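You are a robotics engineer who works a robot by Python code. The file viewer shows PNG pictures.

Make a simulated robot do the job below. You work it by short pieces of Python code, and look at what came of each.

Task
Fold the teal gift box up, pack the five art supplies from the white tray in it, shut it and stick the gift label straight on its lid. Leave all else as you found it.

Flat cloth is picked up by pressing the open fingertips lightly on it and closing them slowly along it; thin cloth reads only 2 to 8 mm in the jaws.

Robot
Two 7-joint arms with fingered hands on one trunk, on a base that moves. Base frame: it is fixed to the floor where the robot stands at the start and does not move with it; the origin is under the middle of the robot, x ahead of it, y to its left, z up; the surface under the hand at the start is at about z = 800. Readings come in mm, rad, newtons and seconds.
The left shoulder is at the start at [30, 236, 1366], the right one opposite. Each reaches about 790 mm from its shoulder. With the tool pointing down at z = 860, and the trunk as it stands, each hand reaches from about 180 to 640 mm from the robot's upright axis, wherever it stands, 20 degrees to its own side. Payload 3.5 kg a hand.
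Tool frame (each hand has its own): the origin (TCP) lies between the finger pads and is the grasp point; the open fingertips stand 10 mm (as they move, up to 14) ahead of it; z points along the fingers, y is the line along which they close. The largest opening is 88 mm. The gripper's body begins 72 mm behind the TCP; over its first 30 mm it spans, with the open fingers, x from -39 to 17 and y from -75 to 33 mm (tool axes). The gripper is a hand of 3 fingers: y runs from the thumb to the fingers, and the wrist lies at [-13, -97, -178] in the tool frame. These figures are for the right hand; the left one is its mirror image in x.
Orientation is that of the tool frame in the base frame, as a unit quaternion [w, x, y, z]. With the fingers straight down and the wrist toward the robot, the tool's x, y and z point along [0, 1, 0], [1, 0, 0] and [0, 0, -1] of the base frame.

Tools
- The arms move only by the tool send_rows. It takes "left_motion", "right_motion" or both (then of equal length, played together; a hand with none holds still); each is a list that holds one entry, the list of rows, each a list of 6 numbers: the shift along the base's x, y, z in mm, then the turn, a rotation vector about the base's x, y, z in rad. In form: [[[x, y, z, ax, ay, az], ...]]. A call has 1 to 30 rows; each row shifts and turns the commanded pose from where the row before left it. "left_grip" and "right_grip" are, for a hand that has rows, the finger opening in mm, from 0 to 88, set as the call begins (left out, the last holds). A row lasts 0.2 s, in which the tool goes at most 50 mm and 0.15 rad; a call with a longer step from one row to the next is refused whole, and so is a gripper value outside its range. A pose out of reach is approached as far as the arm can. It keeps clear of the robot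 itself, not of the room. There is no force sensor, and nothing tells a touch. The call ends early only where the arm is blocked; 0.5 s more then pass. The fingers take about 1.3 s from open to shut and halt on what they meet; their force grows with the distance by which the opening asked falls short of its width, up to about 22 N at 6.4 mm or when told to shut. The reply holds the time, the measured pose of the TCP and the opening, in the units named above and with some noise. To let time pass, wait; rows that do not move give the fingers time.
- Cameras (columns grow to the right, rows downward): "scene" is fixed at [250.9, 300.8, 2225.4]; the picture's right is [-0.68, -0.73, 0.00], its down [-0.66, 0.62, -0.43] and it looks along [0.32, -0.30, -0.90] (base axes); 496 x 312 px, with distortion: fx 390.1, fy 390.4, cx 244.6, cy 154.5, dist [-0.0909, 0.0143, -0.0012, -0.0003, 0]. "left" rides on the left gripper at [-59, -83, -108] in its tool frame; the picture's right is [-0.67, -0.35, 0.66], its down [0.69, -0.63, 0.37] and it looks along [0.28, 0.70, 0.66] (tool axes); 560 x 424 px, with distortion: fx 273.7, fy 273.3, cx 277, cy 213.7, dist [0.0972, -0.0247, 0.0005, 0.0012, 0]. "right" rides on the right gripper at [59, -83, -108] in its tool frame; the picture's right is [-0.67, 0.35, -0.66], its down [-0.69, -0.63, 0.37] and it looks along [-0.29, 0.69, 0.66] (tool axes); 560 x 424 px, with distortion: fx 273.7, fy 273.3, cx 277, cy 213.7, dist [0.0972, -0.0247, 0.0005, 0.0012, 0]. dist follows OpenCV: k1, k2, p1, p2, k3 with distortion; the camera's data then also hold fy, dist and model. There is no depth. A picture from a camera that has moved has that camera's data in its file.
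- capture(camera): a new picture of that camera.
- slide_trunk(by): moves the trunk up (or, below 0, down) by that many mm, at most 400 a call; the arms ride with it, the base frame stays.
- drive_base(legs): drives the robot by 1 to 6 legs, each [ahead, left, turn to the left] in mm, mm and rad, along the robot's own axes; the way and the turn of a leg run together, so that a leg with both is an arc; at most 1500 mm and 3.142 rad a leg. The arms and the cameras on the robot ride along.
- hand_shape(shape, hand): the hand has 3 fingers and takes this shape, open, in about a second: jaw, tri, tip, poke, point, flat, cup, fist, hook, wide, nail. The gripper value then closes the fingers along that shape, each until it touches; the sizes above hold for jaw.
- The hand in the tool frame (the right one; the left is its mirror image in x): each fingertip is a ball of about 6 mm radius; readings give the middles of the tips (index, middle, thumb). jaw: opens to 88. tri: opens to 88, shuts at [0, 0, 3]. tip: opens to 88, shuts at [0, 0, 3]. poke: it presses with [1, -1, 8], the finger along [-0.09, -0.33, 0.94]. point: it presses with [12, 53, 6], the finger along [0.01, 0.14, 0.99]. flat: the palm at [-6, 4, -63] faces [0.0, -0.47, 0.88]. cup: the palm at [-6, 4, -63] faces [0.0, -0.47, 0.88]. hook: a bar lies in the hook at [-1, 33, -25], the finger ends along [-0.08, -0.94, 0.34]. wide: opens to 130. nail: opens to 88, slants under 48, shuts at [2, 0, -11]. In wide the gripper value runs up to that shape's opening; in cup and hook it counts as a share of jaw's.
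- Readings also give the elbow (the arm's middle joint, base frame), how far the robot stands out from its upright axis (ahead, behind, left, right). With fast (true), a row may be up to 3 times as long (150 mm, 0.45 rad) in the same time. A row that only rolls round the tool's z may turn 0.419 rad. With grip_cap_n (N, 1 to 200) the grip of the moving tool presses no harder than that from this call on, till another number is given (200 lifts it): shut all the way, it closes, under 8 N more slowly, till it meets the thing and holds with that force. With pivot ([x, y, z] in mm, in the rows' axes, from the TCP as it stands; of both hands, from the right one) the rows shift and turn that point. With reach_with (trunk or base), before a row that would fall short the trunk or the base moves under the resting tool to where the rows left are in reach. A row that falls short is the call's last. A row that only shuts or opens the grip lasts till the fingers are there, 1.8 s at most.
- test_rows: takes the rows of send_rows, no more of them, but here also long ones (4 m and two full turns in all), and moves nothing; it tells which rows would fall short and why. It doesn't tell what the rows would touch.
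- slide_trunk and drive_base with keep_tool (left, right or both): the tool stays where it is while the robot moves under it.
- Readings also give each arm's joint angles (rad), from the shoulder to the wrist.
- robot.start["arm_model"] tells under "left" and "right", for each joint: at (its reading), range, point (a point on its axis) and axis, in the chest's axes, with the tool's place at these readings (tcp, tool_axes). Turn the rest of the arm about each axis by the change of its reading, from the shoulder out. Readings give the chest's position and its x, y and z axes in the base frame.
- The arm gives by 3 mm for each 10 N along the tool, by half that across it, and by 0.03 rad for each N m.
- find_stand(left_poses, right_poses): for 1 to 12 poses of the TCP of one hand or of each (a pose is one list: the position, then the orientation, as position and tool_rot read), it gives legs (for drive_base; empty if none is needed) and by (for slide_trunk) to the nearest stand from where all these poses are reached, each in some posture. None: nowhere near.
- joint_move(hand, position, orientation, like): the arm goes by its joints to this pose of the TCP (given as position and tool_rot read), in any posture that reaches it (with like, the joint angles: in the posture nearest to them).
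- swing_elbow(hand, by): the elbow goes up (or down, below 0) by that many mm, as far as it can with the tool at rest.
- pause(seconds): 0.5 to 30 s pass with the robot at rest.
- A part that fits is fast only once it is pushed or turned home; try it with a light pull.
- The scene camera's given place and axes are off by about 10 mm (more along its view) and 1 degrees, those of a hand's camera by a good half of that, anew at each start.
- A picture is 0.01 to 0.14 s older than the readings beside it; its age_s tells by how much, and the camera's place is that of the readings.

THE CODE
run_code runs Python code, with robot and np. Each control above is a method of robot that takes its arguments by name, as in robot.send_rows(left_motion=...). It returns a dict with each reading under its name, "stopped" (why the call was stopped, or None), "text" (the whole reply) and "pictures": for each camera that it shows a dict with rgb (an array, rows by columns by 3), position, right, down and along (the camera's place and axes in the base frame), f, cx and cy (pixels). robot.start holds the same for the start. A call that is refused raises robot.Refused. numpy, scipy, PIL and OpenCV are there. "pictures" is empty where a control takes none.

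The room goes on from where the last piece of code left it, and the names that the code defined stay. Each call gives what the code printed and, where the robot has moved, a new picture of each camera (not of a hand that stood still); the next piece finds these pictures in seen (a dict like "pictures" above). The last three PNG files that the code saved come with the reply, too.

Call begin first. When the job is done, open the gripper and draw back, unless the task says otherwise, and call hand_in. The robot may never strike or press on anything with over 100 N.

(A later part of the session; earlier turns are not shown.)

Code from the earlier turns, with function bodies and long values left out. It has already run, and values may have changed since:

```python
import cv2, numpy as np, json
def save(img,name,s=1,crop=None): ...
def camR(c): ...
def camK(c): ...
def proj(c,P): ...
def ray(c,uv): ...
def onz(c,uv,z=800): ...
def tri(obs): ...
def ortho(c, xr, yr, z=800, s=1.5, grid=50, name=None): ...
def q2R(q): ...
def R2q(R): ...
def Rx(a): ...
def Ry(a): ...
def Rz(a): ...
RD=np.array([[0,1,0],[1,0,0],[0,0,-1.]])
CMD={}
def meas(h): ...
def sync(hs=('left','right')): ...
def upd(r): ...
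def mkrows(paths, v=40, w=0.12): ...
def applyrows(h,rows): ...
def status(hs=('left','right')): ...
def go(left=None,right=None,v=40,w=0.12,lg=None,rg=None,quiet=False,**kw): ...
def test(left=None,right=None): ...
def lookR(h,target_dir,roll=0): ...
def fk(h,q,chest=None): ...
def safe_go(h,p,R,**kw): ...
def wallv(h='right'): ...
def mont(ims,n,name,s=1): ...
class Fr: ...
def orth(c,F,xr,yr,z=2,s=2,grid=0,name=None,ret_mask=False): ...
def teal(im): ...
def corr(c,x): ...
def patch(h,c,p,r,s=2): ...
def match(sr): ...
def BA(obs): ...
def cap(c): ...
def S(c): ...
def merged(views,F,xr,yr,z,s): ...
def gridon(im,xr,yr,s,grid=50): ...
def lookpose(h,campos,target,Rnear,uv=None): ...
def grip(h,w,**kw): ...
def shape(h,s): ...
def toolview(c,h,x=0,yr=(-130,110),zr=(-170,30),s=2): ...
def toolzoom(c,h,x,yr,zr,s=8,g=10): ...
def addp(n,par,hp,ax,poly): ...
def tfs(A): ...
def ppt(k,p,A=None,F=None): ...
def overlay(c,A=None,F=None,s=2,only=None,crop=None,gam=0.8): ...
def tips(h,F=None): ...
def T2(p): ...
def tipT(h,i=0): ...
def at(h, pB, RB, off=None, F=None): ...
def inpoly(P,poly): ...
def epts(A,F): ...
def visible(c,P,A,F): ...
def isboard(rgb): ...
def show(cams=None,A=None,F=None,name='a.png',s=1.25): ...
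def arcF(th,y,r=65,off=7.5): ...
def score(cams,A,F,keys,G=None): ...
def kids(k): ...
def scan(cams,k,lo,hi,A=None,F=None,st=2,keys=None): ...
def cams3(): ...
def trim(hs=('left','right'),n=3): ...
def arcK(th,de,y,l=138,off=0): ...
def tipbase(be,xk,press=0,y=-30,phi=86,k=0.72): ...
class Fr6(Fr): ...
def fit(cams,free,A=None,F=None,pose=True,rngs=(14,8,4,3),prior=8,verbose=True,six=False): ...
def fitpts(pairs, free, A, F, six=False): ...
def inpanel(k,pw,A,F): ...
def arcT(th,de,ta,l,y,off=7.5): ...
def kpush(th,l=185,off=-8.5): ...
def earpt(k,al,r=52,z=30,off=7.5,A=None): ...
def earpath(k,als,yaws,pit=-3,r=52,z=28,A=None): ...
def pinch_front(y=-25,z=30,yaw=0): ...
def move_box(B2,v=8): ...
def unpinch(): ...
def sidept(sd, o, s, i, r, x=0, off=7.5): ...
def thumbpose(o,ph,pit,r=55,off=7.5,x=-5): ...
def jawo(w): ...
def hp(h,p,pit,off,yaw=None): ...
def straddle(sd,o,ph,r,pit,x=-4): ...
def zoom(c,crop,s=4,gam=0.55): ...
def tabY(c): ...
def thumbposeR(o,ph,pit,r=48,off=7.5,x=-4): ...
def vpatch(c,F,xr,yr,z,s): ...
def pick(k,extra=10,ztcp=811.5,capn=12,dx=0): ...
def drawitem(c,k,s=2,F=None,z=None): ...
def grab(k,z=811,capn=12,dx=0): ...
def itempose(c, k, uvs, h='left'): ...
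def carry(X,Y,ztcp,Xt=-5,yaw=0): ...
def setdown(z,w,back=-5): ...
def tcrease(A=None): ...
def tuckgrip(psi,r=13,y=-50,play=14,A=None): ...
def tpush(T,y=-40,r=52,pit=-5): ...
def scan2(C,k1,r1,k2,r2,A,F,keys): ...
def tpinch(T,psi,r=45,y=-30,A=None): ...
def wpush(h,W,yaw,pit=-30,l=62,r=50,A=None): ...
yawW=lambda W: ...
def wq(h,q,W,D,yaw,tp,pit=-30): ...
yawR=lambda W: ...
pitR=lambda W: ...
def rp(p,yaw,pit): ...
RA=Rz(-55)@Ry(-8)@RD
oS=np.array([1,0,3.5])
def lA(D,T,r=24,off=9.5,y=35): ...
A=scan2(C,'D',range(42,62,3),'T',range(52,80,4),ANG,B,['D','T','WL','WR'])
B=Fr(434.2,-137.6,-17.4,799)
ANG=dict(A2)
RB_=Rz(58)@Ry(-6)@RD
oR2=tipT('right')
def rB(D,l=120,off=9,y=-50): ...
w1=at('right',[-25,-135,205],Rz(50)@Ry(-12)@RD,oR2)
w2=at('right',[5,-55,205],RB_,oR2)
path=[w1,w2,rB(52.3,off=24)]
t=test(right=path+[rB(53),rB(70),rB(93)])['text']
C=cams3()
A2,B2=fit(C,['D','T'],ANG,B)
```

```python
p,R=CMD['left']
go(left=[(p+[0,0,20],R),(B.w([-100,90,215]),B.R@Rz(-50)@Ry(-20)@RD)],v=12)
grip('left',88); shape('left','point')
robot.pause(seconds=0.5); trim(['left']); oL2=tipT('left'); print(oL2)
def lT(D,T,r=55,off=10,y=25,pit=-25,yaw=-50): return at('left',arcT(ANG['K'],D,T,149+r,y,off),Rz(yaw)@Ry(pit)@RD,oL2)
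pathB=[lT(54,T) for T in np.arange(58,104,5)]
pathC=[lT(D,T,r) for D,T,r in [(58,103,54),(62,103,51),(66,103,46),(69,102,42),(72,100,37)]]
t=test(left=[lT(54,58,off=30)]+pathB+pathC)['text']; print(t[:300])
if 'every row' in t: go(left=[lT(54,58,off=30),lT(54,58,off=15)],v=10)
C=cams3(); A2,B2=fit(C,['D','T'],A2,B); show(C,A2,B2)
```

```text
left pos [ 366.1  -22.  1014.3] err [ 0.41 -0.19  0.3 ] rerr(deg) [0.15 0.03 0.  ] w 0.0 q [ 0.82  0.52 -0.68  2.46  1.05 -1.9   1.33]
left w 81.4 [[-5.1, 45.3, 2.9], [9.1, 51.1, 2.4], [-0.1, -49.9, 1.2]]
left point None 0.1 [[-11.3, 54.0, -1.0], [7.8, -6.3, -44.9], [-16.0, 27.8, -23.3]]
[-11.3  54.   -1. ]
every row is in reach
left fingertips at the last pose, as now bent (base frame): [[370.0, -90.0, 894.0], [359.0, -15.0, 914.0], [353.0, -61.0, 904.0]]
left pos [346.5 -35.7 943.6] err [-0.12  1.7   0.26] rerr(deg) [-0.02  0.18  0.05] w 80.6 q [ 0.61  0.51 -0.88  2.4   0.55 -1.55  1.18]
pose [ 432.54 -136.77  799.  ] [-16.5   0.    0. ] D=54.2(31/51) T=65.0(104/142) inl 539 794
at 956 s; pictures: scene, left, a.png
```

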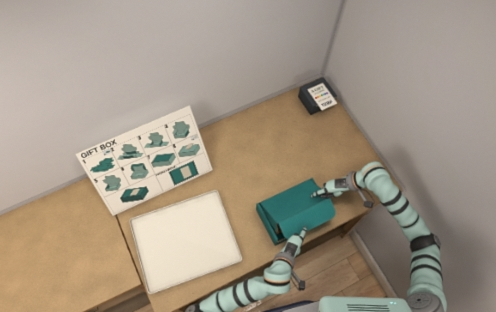

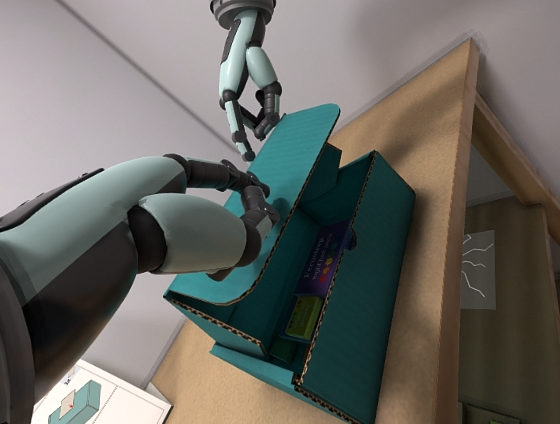

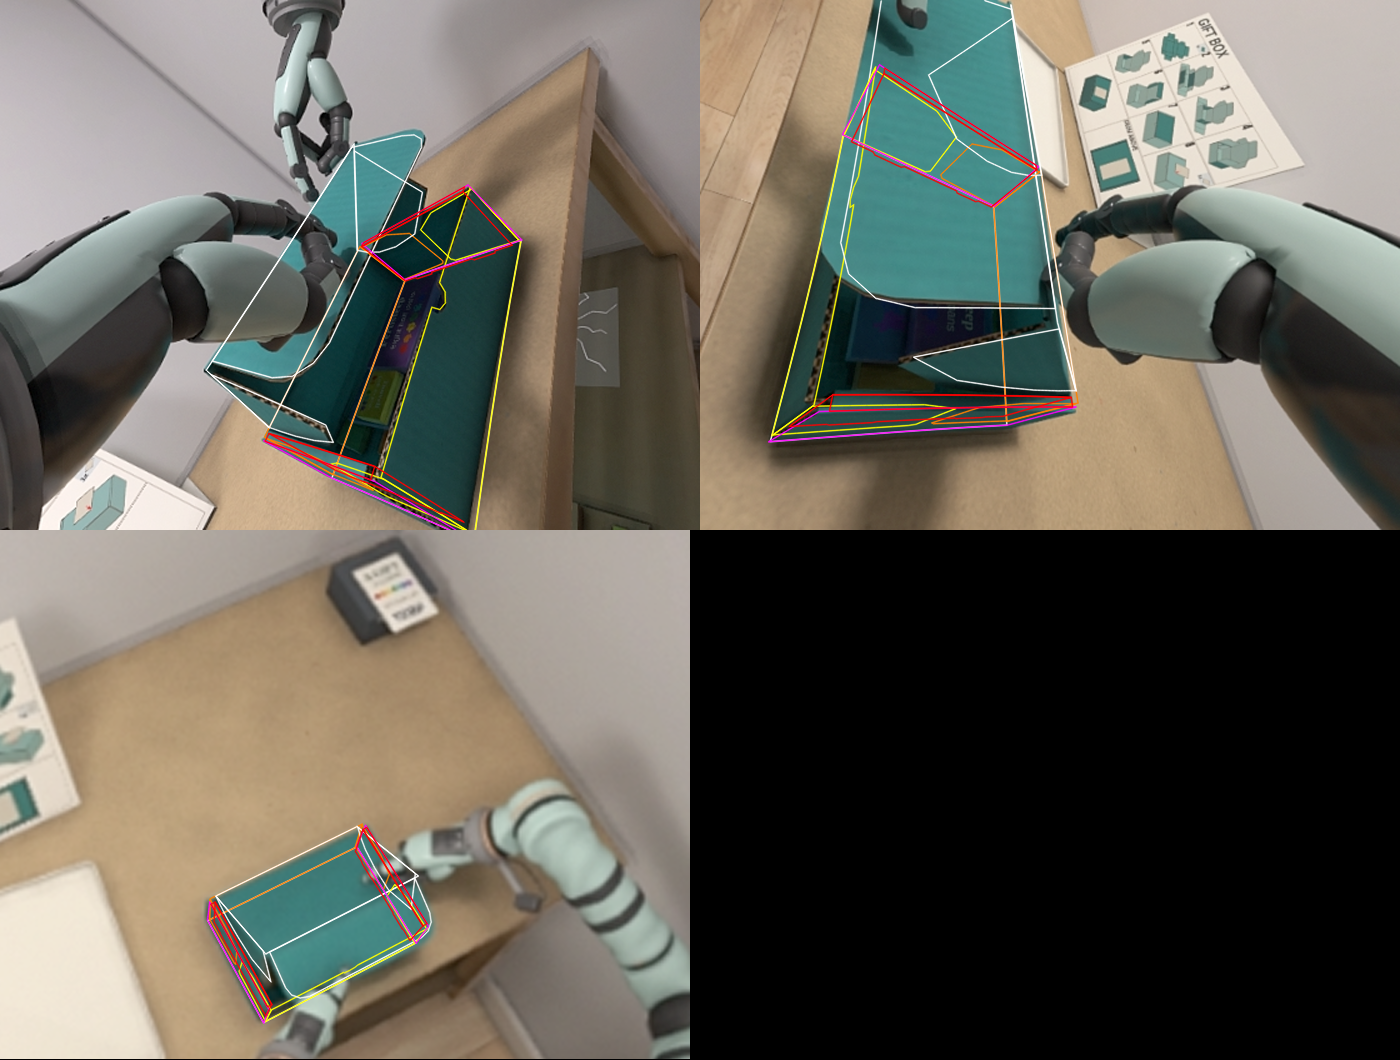

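```python
go(left=pathB[:6],v=4)
C=cams3(); A=scan2(C,'D',range(50,66,2),'T',range(68,100,3),A2,B,['D','T','WL','WR']); A3,B3=fit(C,['D','T'],A,B); show(C,A3,B3,name='b.png')
if A3['D']<58:
    go(left=pathB[6:],v=4)
    C=cams3(); A=scan2(C,'D',range(50,66,2),'T',range(90,116,3),A3,B,['D','T','WL','WR']); A3,B3=fit(C,['D','T'],A,B); show(C,A3,B3)
print(np.round(inpanel('T',B.w(tips('left',B)[0]),A3,B3),1), tips('left',B3), tips('right',B3)[0])
```

```text
left pos [354.8 -40.4 916.3] err [-1.58  0.05  0.3 ] rerr(deg) [-0.14  0.24 -0.09] w 0.1 q [ 0.58  0.54 -0.91  2.33  0.46 -1.4   1.13]
[(11.6, 58, 74), (10.2, 58, 71), (10.1, 56, 77), (9.9, 58, 68), (9.6, 58, 77)]
pose [ 434.19 -137.1   799.  ] [-17.6   0.    0. ] D=57.1(27/33) T=74.9(108/137) inl 551 790
left pos [367.6 -43.9 902. ] err [-1.51  0.54  0.12] rerr(deg) [-0.23  0.08 -0.18] w 80.8 q [ 0.58  0.56 -0.91  2.27  0.43 -1.3   1.1 ]
[(9.5, 64, 96), (9.3, 64, 99), (9.3, 60, 96), (9.1, 62, 96), (8.9, 64, 93)]
pose [ 450.27 -143.66  799.  ] [-20.   0.   0.] D=68.2(26/36) T=76.7(73/88) inl 417 620
[335.2  24.2 -17.6] [[ -88.47   24.22  124.95]
 [-123.69   89.75  145.03]
 [-114.03   45.24  135.2 ]] [-21.35 -48.8  161.03]
at 961 s; pictures: scene, left, b.png, a.png
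```

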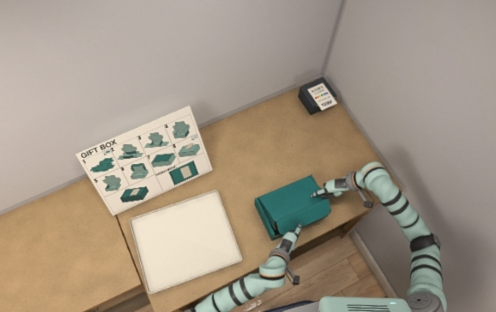

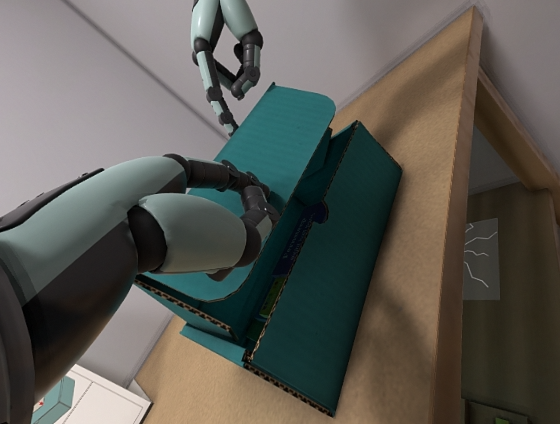

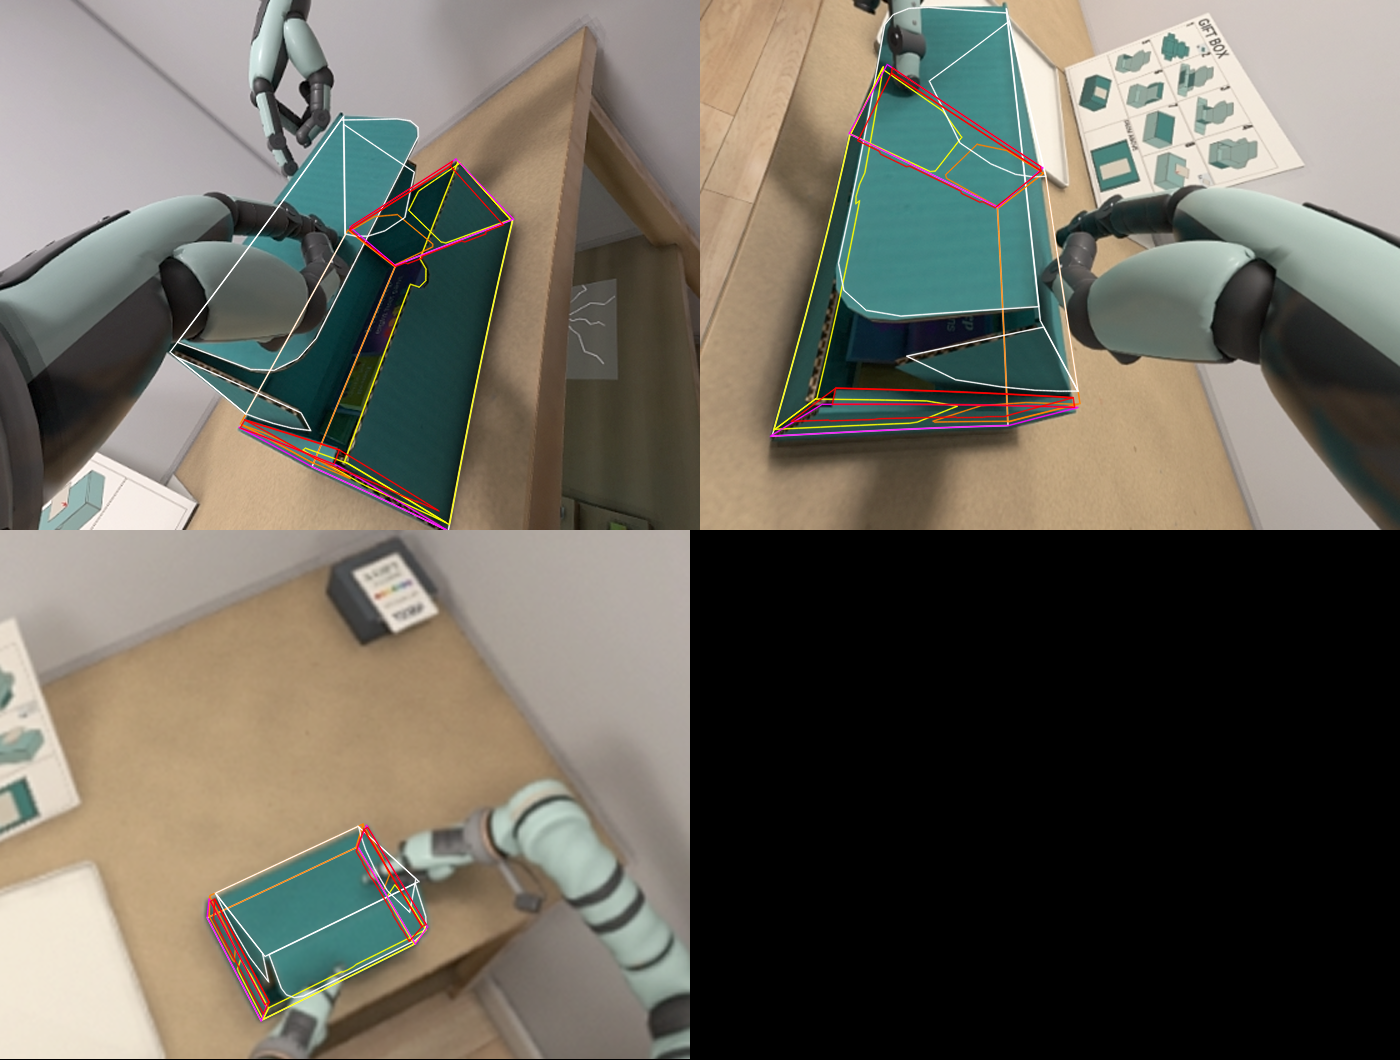

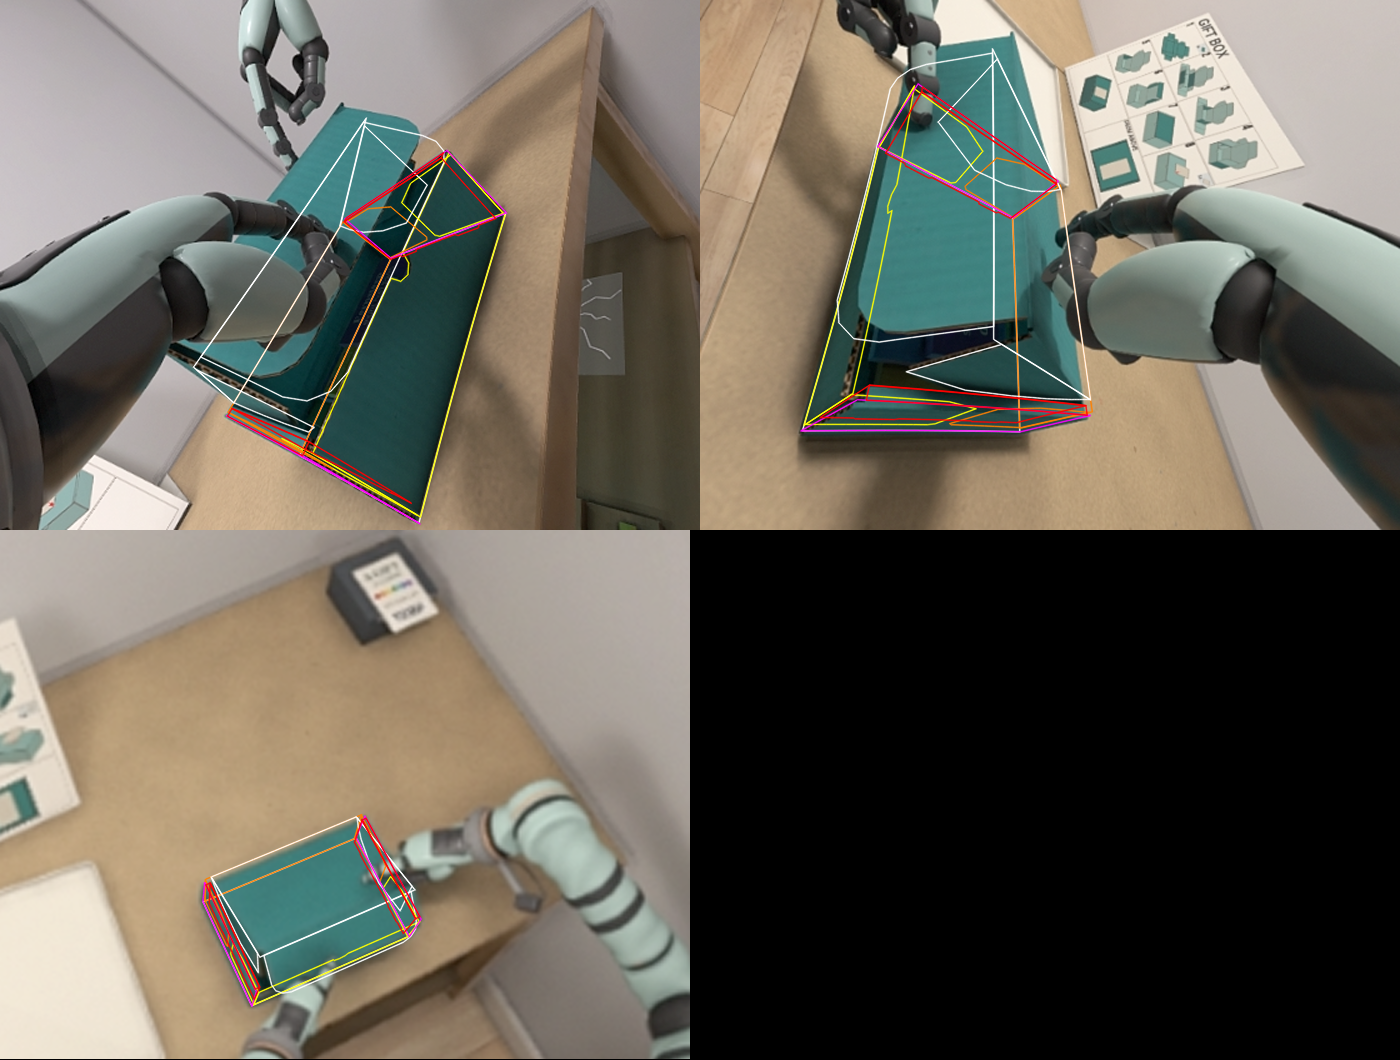

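```python
B=B3
A=scan2(C,'D',range(52,68,2),'T',range(68,96,3),A3,B,['D','T','WL','WR']); A3,B3=fit(C,['D','T'],A,B); show(C,A3,B3)
print(np.round(inpanel('T',B.w(tips('left',B)[0]),A3,B3),1), np.round(inpanel('D',B.w(tips('right',B)[0]),A3,B3),1))
```

```text
[(10.9, 62, 74), (9.8, 62, 77), (9.8, 62, 71), (9.7, 62, 68), (9.0, 64, 80)]
pose [ 449.08 -144.14  799.  ] [-19.7   0.    0. ] D=61.1(28/35) T=75.9(116/135) inl 539 795
[354.1  25.6  -6.5] [283.4 -47.8 -16.7]
at 961 s; pictures: a.png
```

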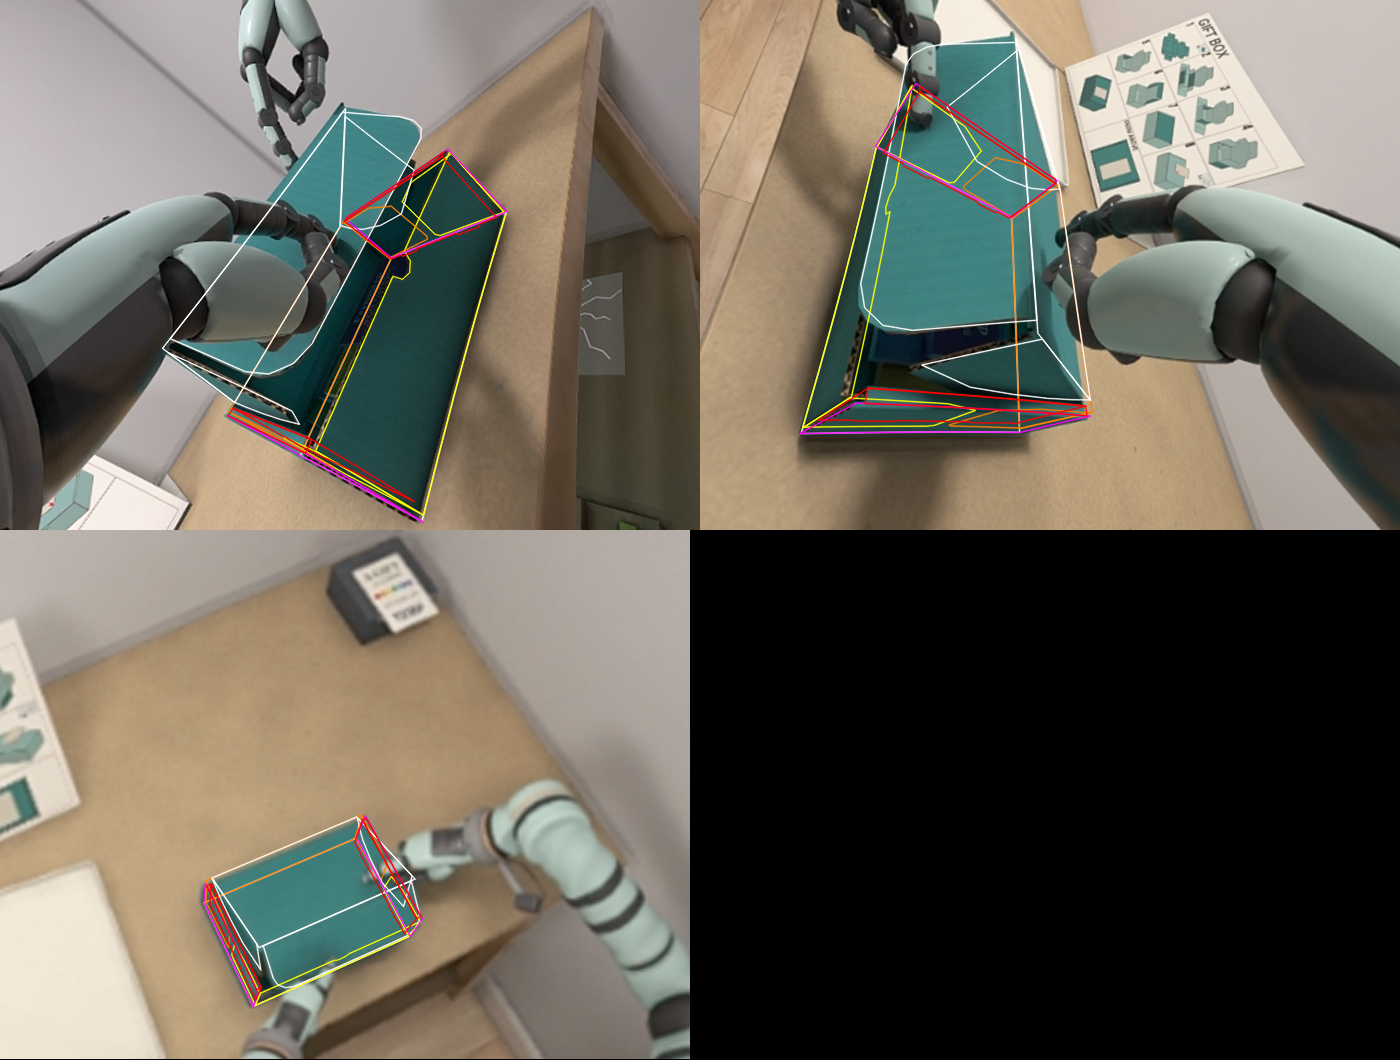

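```python
B=B3; ANG=dict(A3)
p,R=CMD['right']
go(right=(p+B.R@np.array([10,-10,45]),R),v=12)
shape('right','jaw'); grip('right',88); grip('right',0)
oSR=np.array([2,-1,3.]); RW=Rz(55)@Ry(4)@RD
def rW(D,l=42,off=11,y=-15): return at('right',arcT(ANG['K'],D,0,l,y,off),RW,oSR)
path=[at('right',[25,-50,195],RW,oSR),rW(61,off=45),rW(61,off=20)]
t=test(right=path+[rW(61),rW(75),rW(93)])['text']; print(t[:300])
if 'every row' in t:
    go(right=path,v=12); print(wallv())
    go(right=rW(61,off=11.5),v=2)
C=cams3(); A3,B3=fit(C,['D','T'],ANG,B); show(C,A3,B3)
print(np.round(inpanel('T',B.w(tips('left',B)[0]),A3,B3),1), [np.round(inpanel('D',B.w(x),A3,B3),1) for x in tips('right',B)])
```

```text
right pos [ 386.2 -240.8  998.4] err [-1.75 -0.76  0.05] rerr(deg) [-0.01 -0.4   0.16] w 0.0 q [ 0.84  0.77 -0.26  1.71  1.99 -1.78  0.04]
right jaw None 82.1 [[4.8, 49.1, 2.3], [-9.9, 46.1, 3.8], [0.7, -45.2, 3.0]]
right w 82.6 [[4.8, 49.1, 2.3], [-8.6, 49.4, 2.6], [0.4, -49.9, 0.9]]
right w 0.0 [[4.2, 2.0, 3.2], [-8.1, 2.4, 2.7], [0.4, -5.0, 1.4]]
every row is in reach
right fingertips at the last pose, as now bent (base frame): [[480.0, -167.0, 888.0], [488.0, -179.0, 888.0], [477.0, -175.0, 890.0]]
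right pos [ 498.8 -176.8  918.3] err [-0.44  1.4  -0.05] rerr(deg) [-0.   -0.    0.03] w 0.0 q [ 1.07  0.44 -0.53  1.28  1.59 -1.65  0.04]
[-193, -171, -90, -66]
right pos [ 493.4 -176.9  912.6] err [-1.56 -0.23  1.43] rerr(deg) [-0.   -0.    0.03] w 0.0 q [ 1.05  0.45 -0.53  1.31  1.58 -1.64  0.05]
pose [ 453.09 -145.88  799.  ] [-19.7   0.    0. ] D=61.9(14/18) T=73.0(71/84) inl 380 523
[356.4  23.8  -8.1] [array([202.8, -14.8,  -9.2]), array([191.6, -20.2, -16.2]), array([198.1, -15.8, -15.1])]
at 973 s; pictures: scene, right, a.png
```

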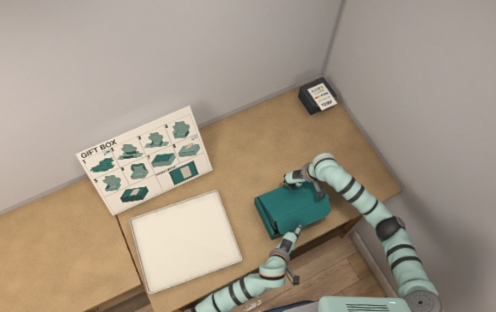

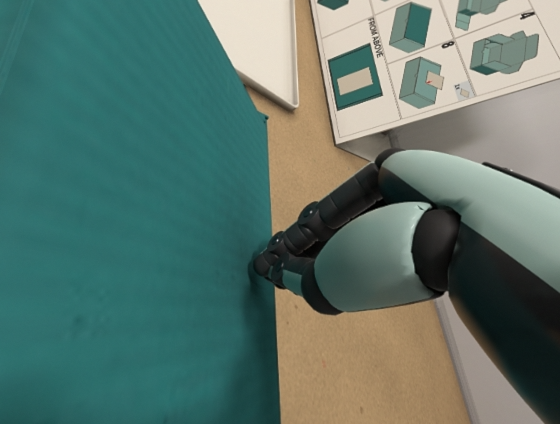

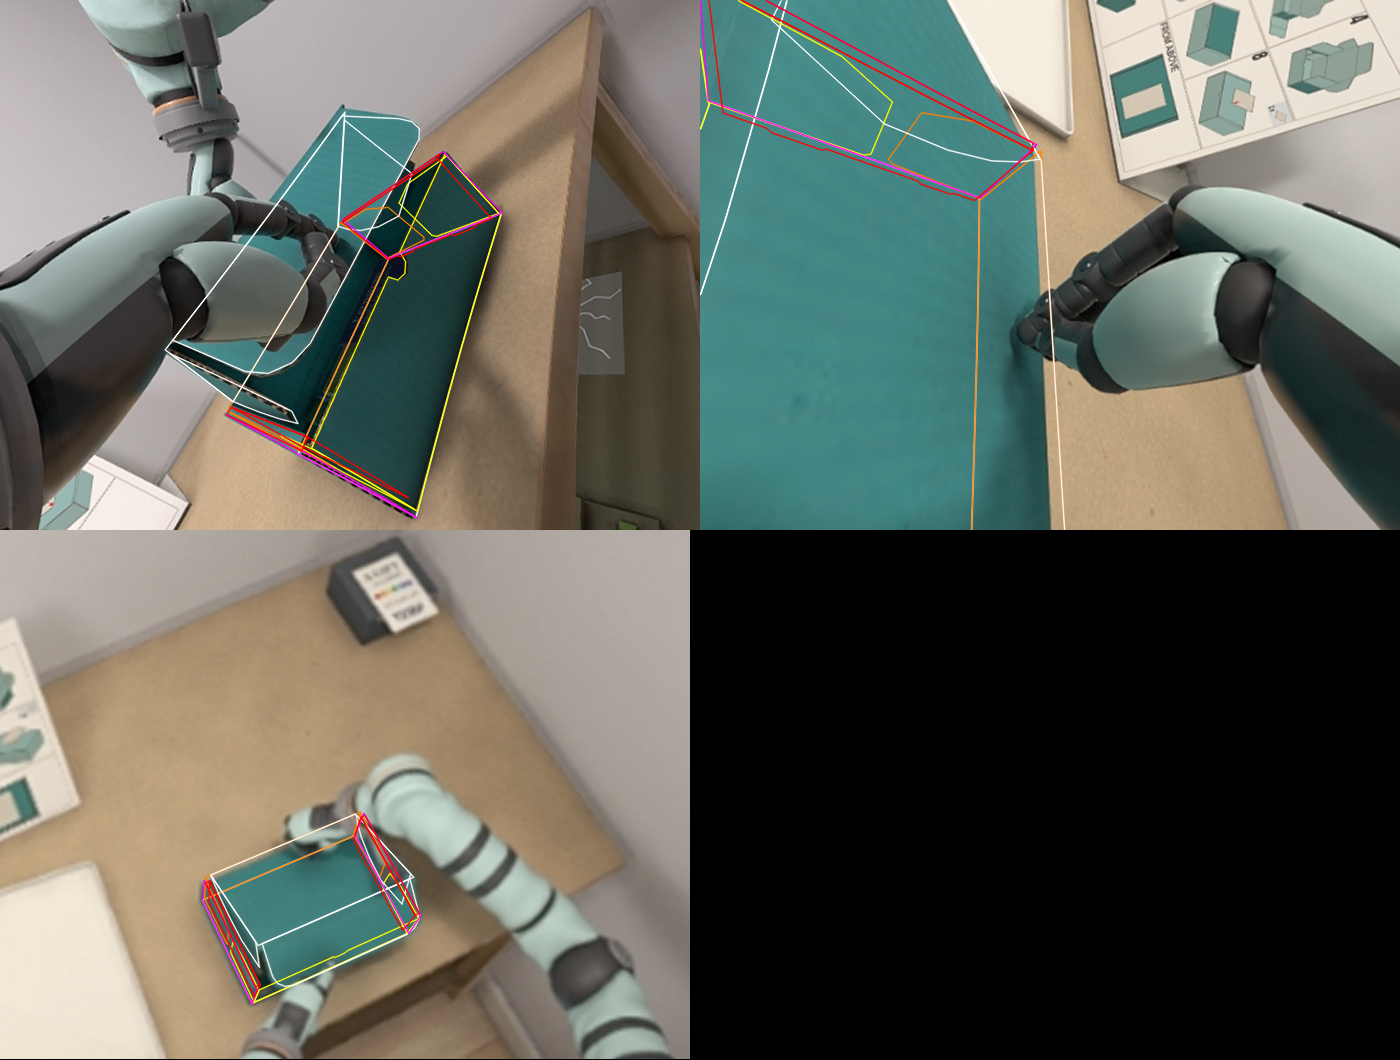

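```python
B=Fr(452,-145.4,-19.7,799); ANG=dict(A3)
tpL=tipT('left'); p,R=meas('left'); q=inpanel('T',p+R@tpL,ANG,B); print(q)
dL=CMD['left'][0]-p; RLq=CMD['left'][1]
def lq(D,T,dr=0):
    A=dict(ANG); A.update(D=D,T=T); return (ppt('T',q+[dr,0,0],A,B)-RLq@tpL+dL,RLq)
go(right=(CMD['right'][0]+B.R@np.array([-0.8,0,-1.2]),CMD['right'][1]),v=2)
go(left=[lq(np.interp(T,[73,88],[62,60.5]),T,np.interp(T,[73,88],[0,-1])) for T in np.arange(76,89,3)],v=3)
C=cams3(); A=scan2(C,'D',range(56,72,2),'T',range(70,96,3),ANG,B,['D','T','WL','WR']); A3,B3=fit(C,['D','T'],A,B); show(C,A3,B3)
print(np.round(inpanel('T',B.w(tips('left',B)[0]),A3,B3),1), [np.round(inpanel('D',B.w(x),A3,B3),1) for x in tips('right',B)])
```

```text
[355.49  23.68  -7.35]
right pos [ 491.9 -176.6  911.3] err [-2.31 -0.2   1.33] rerr(deg) [-0.   -0.    0.03] w 0.0 q [ 1.04  0.45 -0.53  1.31  1.58 -1.64  0.05]
left pos [379.3 -48.1 896.9] err [ 0.03 -0.01  0.74] rerr(deg) [-0.23  0.08 -0.18] w 80.7 q [ 0.59  0.57 -0.91  2.23  0.43 -1.25  1.09]
[(6.9, 62, 85), (6.8, 68, 82), (6.8, 66, 88), (6.7, 62, 82), (6.6, 68, 91)]
pose [ 457.63 -147.02  799.  ] [-20.6   0.    0. ] D=62.4(10/16) T=79.8(83/95) inl 390 543
[351.6  24.   -6.8] [array([207.4, -14.7,  -5.8]), array([196.1, -19.9, -12.7]), array([202.7, -15.6, -11.6])]
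at 975 s; pictures: scene, left, a.png
```

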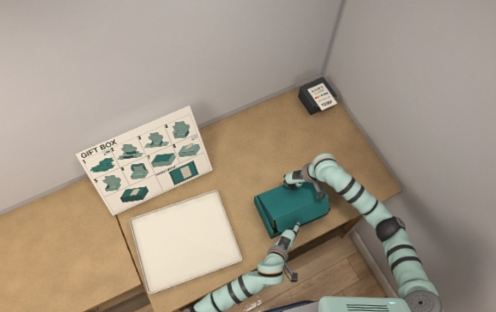

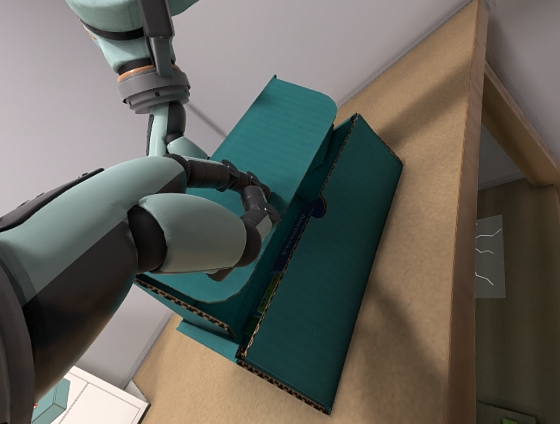

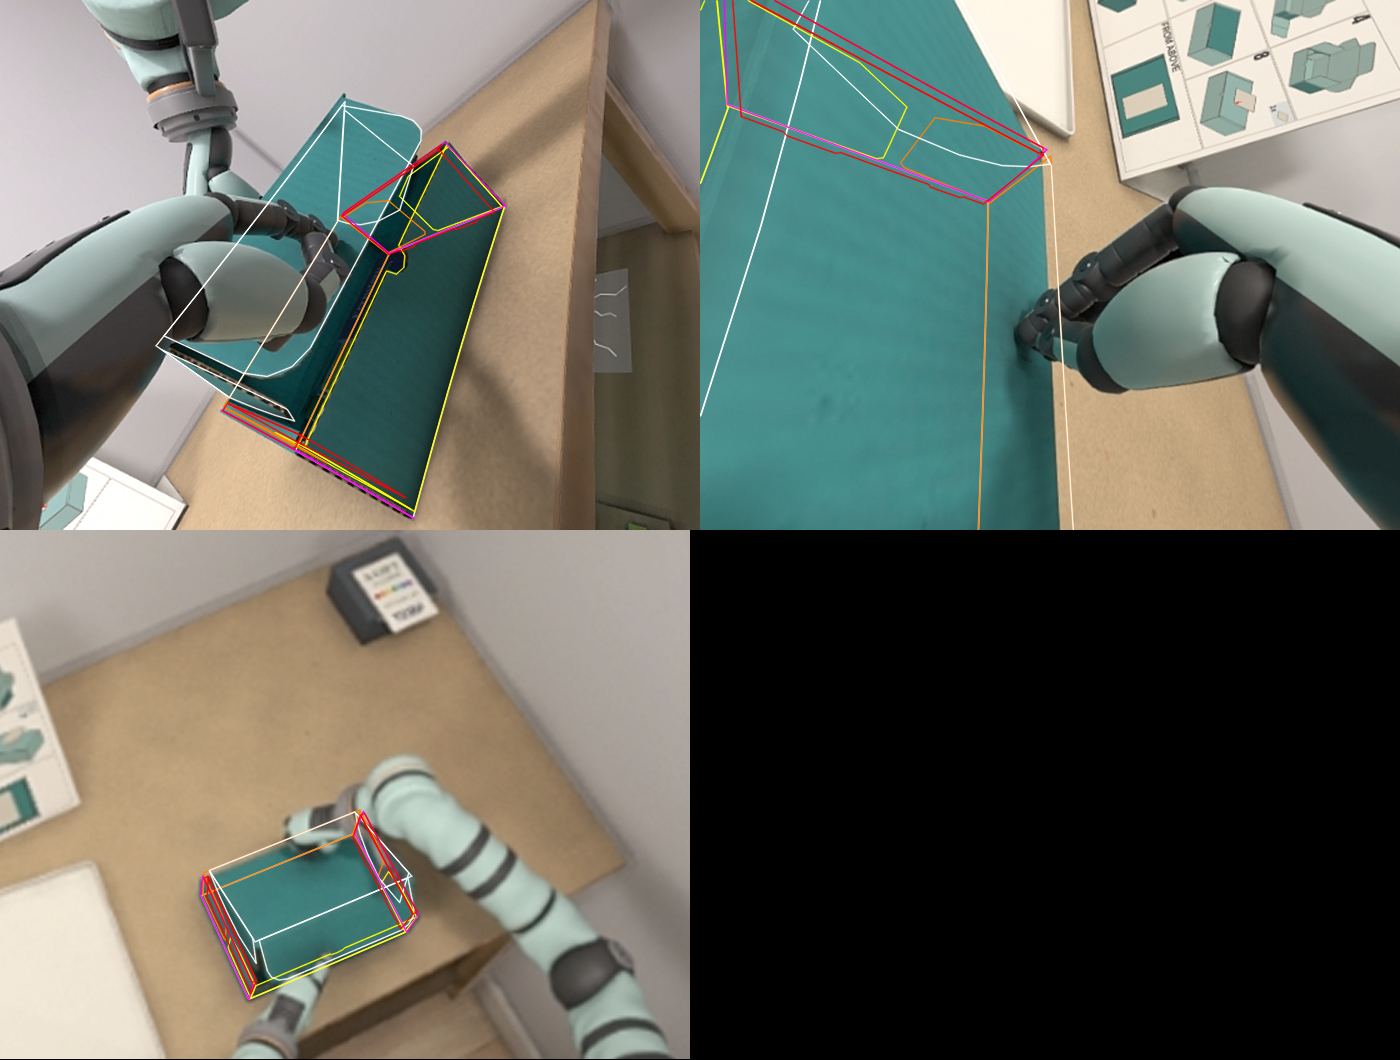

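```python
c=C[0]
mont([zoom(c,(120,240,340,424),4,0.7),zoom(c,(250,60,420,244),4,0.7)],2,'a.png')
```

```text
at 975 s; pictures: a.png
```

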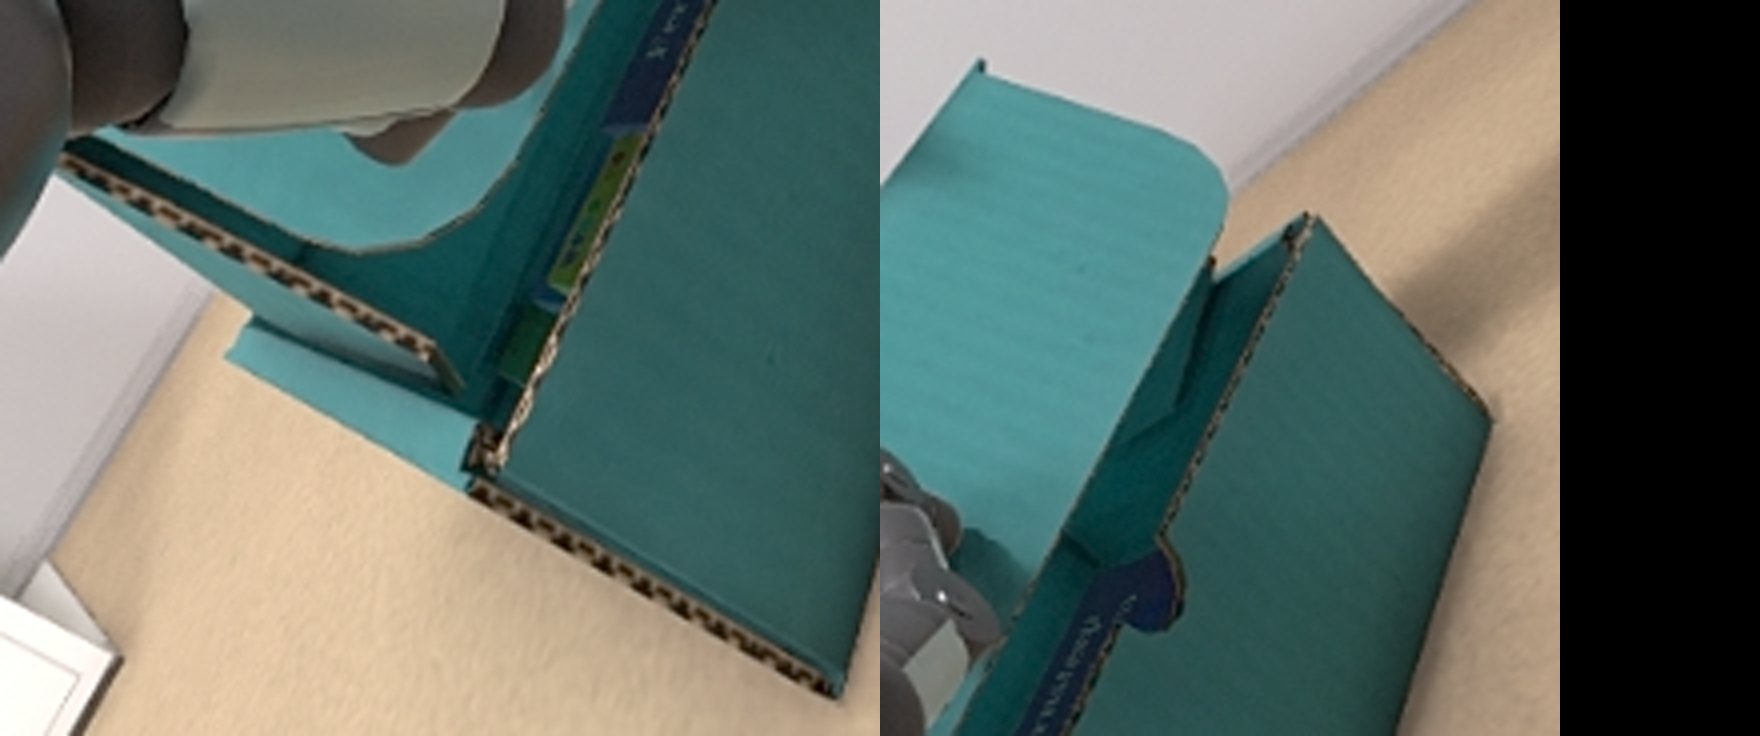

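```python
def onY(c,uv,y,F):
    d=ray(c,uv); d=d[1] if isinstance(d,tuple) else d
    o=F.l(c['position']); d=F.R.T@np.asarray(d); return o+d*(y-o[1])/d[1]
print('cam',B3.l(c['position']))
for n,uv,y in [('lidFR',(275.3,75),-105.3),('wingLtip',(228,327.5),101),('tuckL46',(195,300.8),100),('tucktipL',(249.3,280),78),('tucktipR',(336.5,110),-82),('FtopL',(245.8,356.3),111),('FbotL',(330,414.3),116),('FtopR',(358.8,113.8),-116),('FbotR',(403,165),-116),('SbackL',(176.3,328.8),117.5)]:
    print(n,np.round(onY(c,uv,y,B3),1))
for n,uv in [('FbotL',(330,414.3)),('FbotR',(403,165))]: print(n,np.round(B3.l(onz(c,uv,799)),1))
print(arcT(ANG['K'],62.4,79.8,149,0,0),arcT(ANG['K'],62.4,79.8,218,0,0),tips('left',B3)[0],tips('right',B3))
```

```text
cam [-239.4   116.47  159.93]
Traceback (most recent call last):
  File "code142", line 6, in <module>
    print(n,np.round(onY(c,uv,y,B3),1))
                     ~~~^^^^^^^^^^^
  File "code142", line 3, in onY
    o=F.l(c['position']); d=F.R.T@np.asarray(d); return o+d*(y-o[1])/d[1]
                            ~~~~~^~~~~~~~~~~~~~
ValueError: matmul: Input operand 1 has a mismatch in its core dimension 0, with gufunc signature (n?,k),(k,m?)->(n?,m?) (size 1 is different from 3)
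at 975 s; pictures: none, as the robot has not moved
```

```python
def onY(c,uv,y,F):
    d=np.asarray(ray(c,uv)).reshape(-1)[-3:]
    o=F.l(c['position']); d=F.R.T@d; return o+d*(y-o[1])/d[1]
for n,uv,y in [('lidFR',(275.3,75),-105.3),('tucktipL',(249.3,280),78),('tucktipR',(336.5,110),-82),('FtopR',(358.8,113.8),-116),('FbotR',(403,165),-116)]:
    print(n,np.round(onY(c,uv,y,B3),1))
for n,uv,z in [('FbotL',(330,414.3),0),('FbotR',(403,165),0),('FtopL',(245.8,356.3),76.5),('SbackL',(176.3,328.8),79.3)]: print(n,np.round(B3.l(onz(c,uv,799+z)),1))
print(arcT(ANG['K'],62.4,79.8,149,0,0),arcT(ANG['K'],62.4,79.8,218,0,0),tips('left',B3)[0],tips('right',B3))
```

```text
lidFR [ -51.1 -105.3  156.9]
tucktipL [-89.  78.  99.]
tucktipR [-90.6 -82.  101.8]
FtopR [ -79.6 -116.    75.5]
FbotR [ -76.3 -116.     1.1]
FbotL [-75.4 116.3   0. ]
FbotR [ -75.2 -117.6    0. ]
FtopL [-82.  112.4  76.5]
SbackL [ 71.9 117.   79.3]
[-46.65   0.   153.63] [-92.03   0.   101.64] [-84.63  24.   120.35] [[ 37.02 -14.68 110.26]
 [ 50.28 -19.89 110.34]
 [ 44.11 -15.63 112.84]]
at 975 s; pictures: none, as the robot has not moved
```

```python
B=B3; ANG=dict(A3)
def mv(h,d,**kw): return go(**{h:(CMD[h][0]+B.R@np.array(d,float),CMD[h][1])},**kw)
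def state(A,F,Dr=6,Tr=12,name='a.png'):
    C=cams3(); A=scan2(C,'D',np.arange(round(A['D'])-2,A['D']+Dr,2),'T',np.arange(round(A['T'])-3,A['T']+Tr,3),A,F,['D','T','WL','WR']); A,F=fit(C,['D','T'],A,F); show(C,A,F,name=name)
    print('tip',np.round(arcT(A['K'],A['D'],A['T'],218,0,3),1),'L',np.round(inpanel('T',F.w(tips('left',F)[0]),A,F),1),np.round(tips('left',F)[0],1),'R',np.round(inpanel('D',F.w(tips('right',F)[0]),A,F),1))
    return C,A,F
mv('left',[11,0,-3.5],v=2.5)
C,A3,B3=state(ANG,B)
```

```text
left pos [389.  -50.1 893.3] err [-0.57  1.86  0.64] rerr(deg) [-0.23  0.08 -0.18] w 80.7 q [ 0.61  0.58 -0.91  2.2   0.43 -1.21  1.09]
[(6.9, np.float64(62.0), np.float64(89.0)), (6.8, np.float64(68.0), np.float64(89.0)), (6.6, np.float64(62.0), np.float64(86.0)), (6.4, np.float64(62.0), np.float64(83.0)), (6.3, np.float64(68.0), np.float64(80.0))]
pose [ 456.26 -148.29  799.  ] [-20.5   0.    0. ] D=61.2(13/19) T=93.2(76/106) inl 420 585
tip [-81.    0.   97.4] L [350.1  27.4  -6.2] [-73.9  27.4 116.7] R [206.5 -12.7  -5.3]
at 977 s; pictures: scene, left, a.png
```

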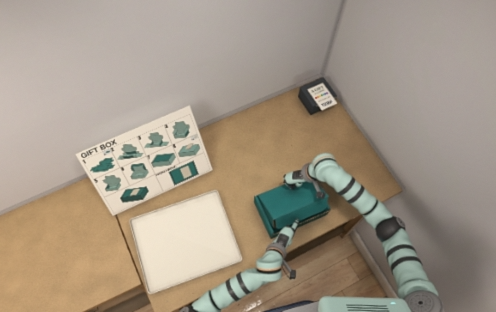

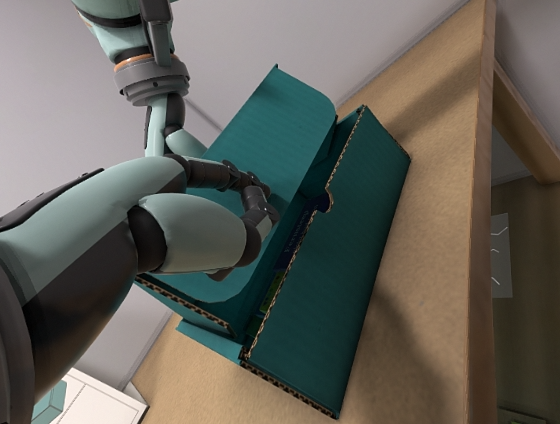

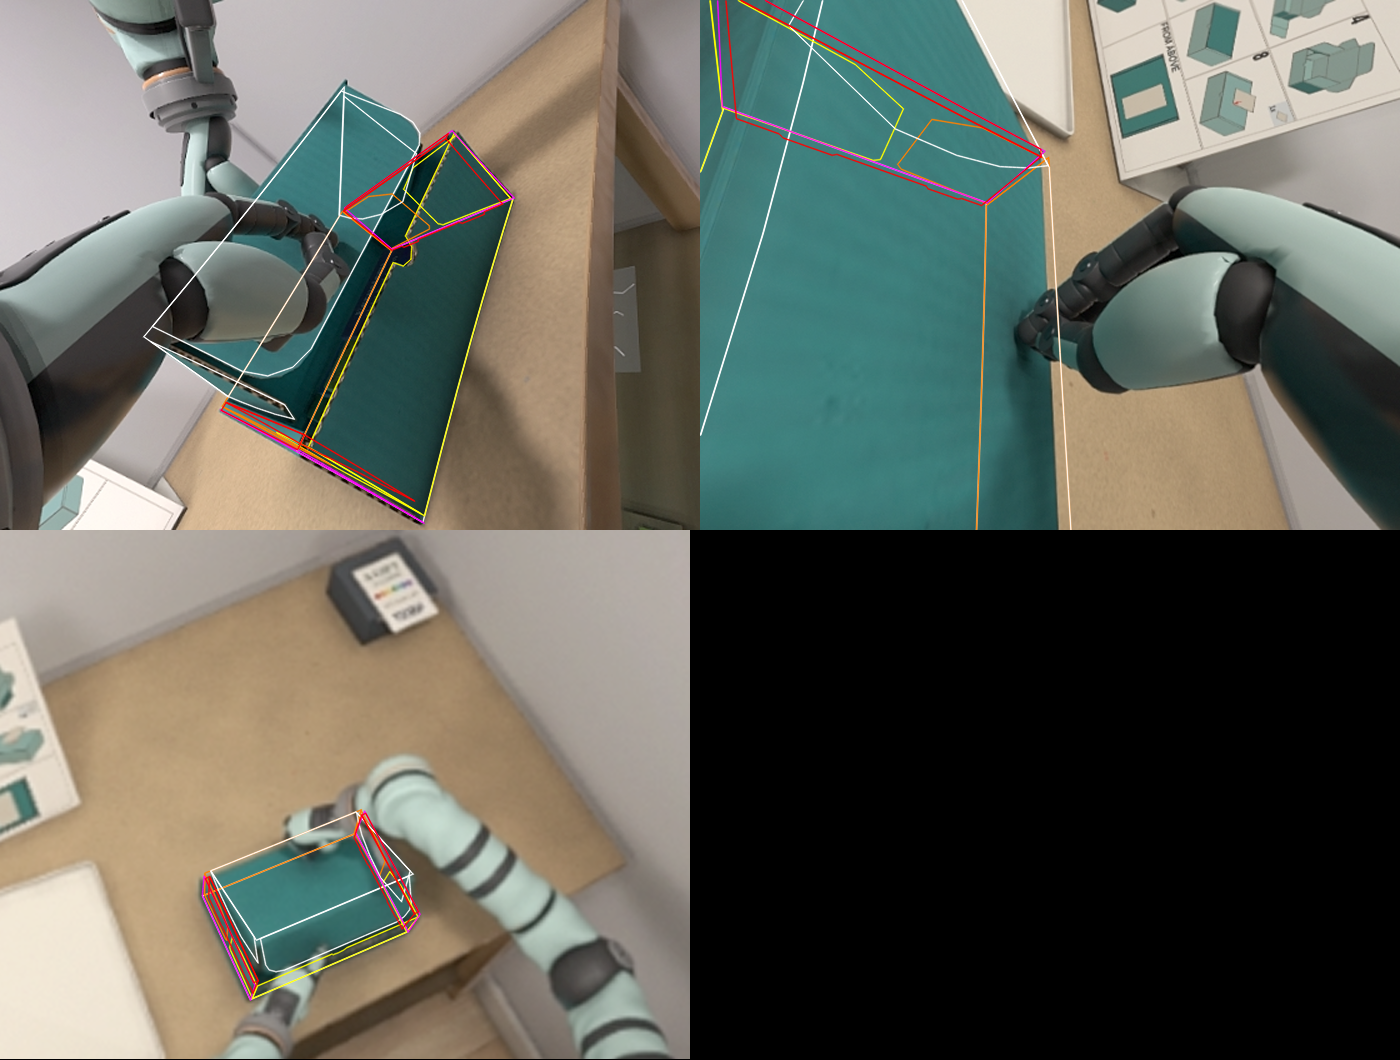

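```python
B=B3; ANG=dict(A3)
qL=inpanel('T',B.w(tips('left',B)[0]),ANG,B); qR=inpanel('D',B.w(tips('right',B)[0]),ANG,B)
cL,cR=CMD['left'],CMD['right']; L0=ppt('T',qL,ANG,B); R0=ppt('D',qR,ANG,B)
def both(D,T,dr=0):
    A=dict(ANG); A.update(D=D,T=T)
    return (cL[0]+ppt('T',qL+[dr,0,0],A,B)-L0,cL[1]),(cR[0]+ppt('D',qR,A,B)-R0,cR[1])
seq=[both(62,97),both(63.5,100),both(65.5,101.5)]
go(left=[s[0] for s in seq],right=[s[1] for s in seq],v=2.5)
A=dict(ANG); A.update(D=64,T=98)
C,A3,B3=state(A,B)
```

```text
left pos [392.7 -51.9 879.9] err [-0.37  1.37  2.31] rerr(deg) [-0.3   0.02 -0.42] w 0.1 q [ 0.59  0.58 -0.92  2.15  0.39 -1.15  1.07]
right pos [ 490.  -175.7  909. ] err [-1.98 -0.13  2.35] rerr(deg) [-0.01 -0.01 -0.12] w 0.0 q [ 1.04  0.45 -0.53  1.32  1.58 -1.63  0.05]
[(6.5, np.int64(68), np.int64(101)), (6.3, np.int64(68), np.int64(98)), (6.2, np.int64(68), np.int64(104)), (6.2, np.int64(68), np.int64(95)), (6.1, np.int64(66), np.int64(101))]
pose [ 456.66 -146.58  799.  ] [-20.5   0.    0. ] D=68.4(15/15) T=101.1(75/99) inl 414 543
tip [-73.3   0.   73.6] L [339.6  22.5  -6.2] [-69.   22.5 104.3] R [206.3 -14.8  -8.6]
at 979 s; pictures: scene, left, a.png
```

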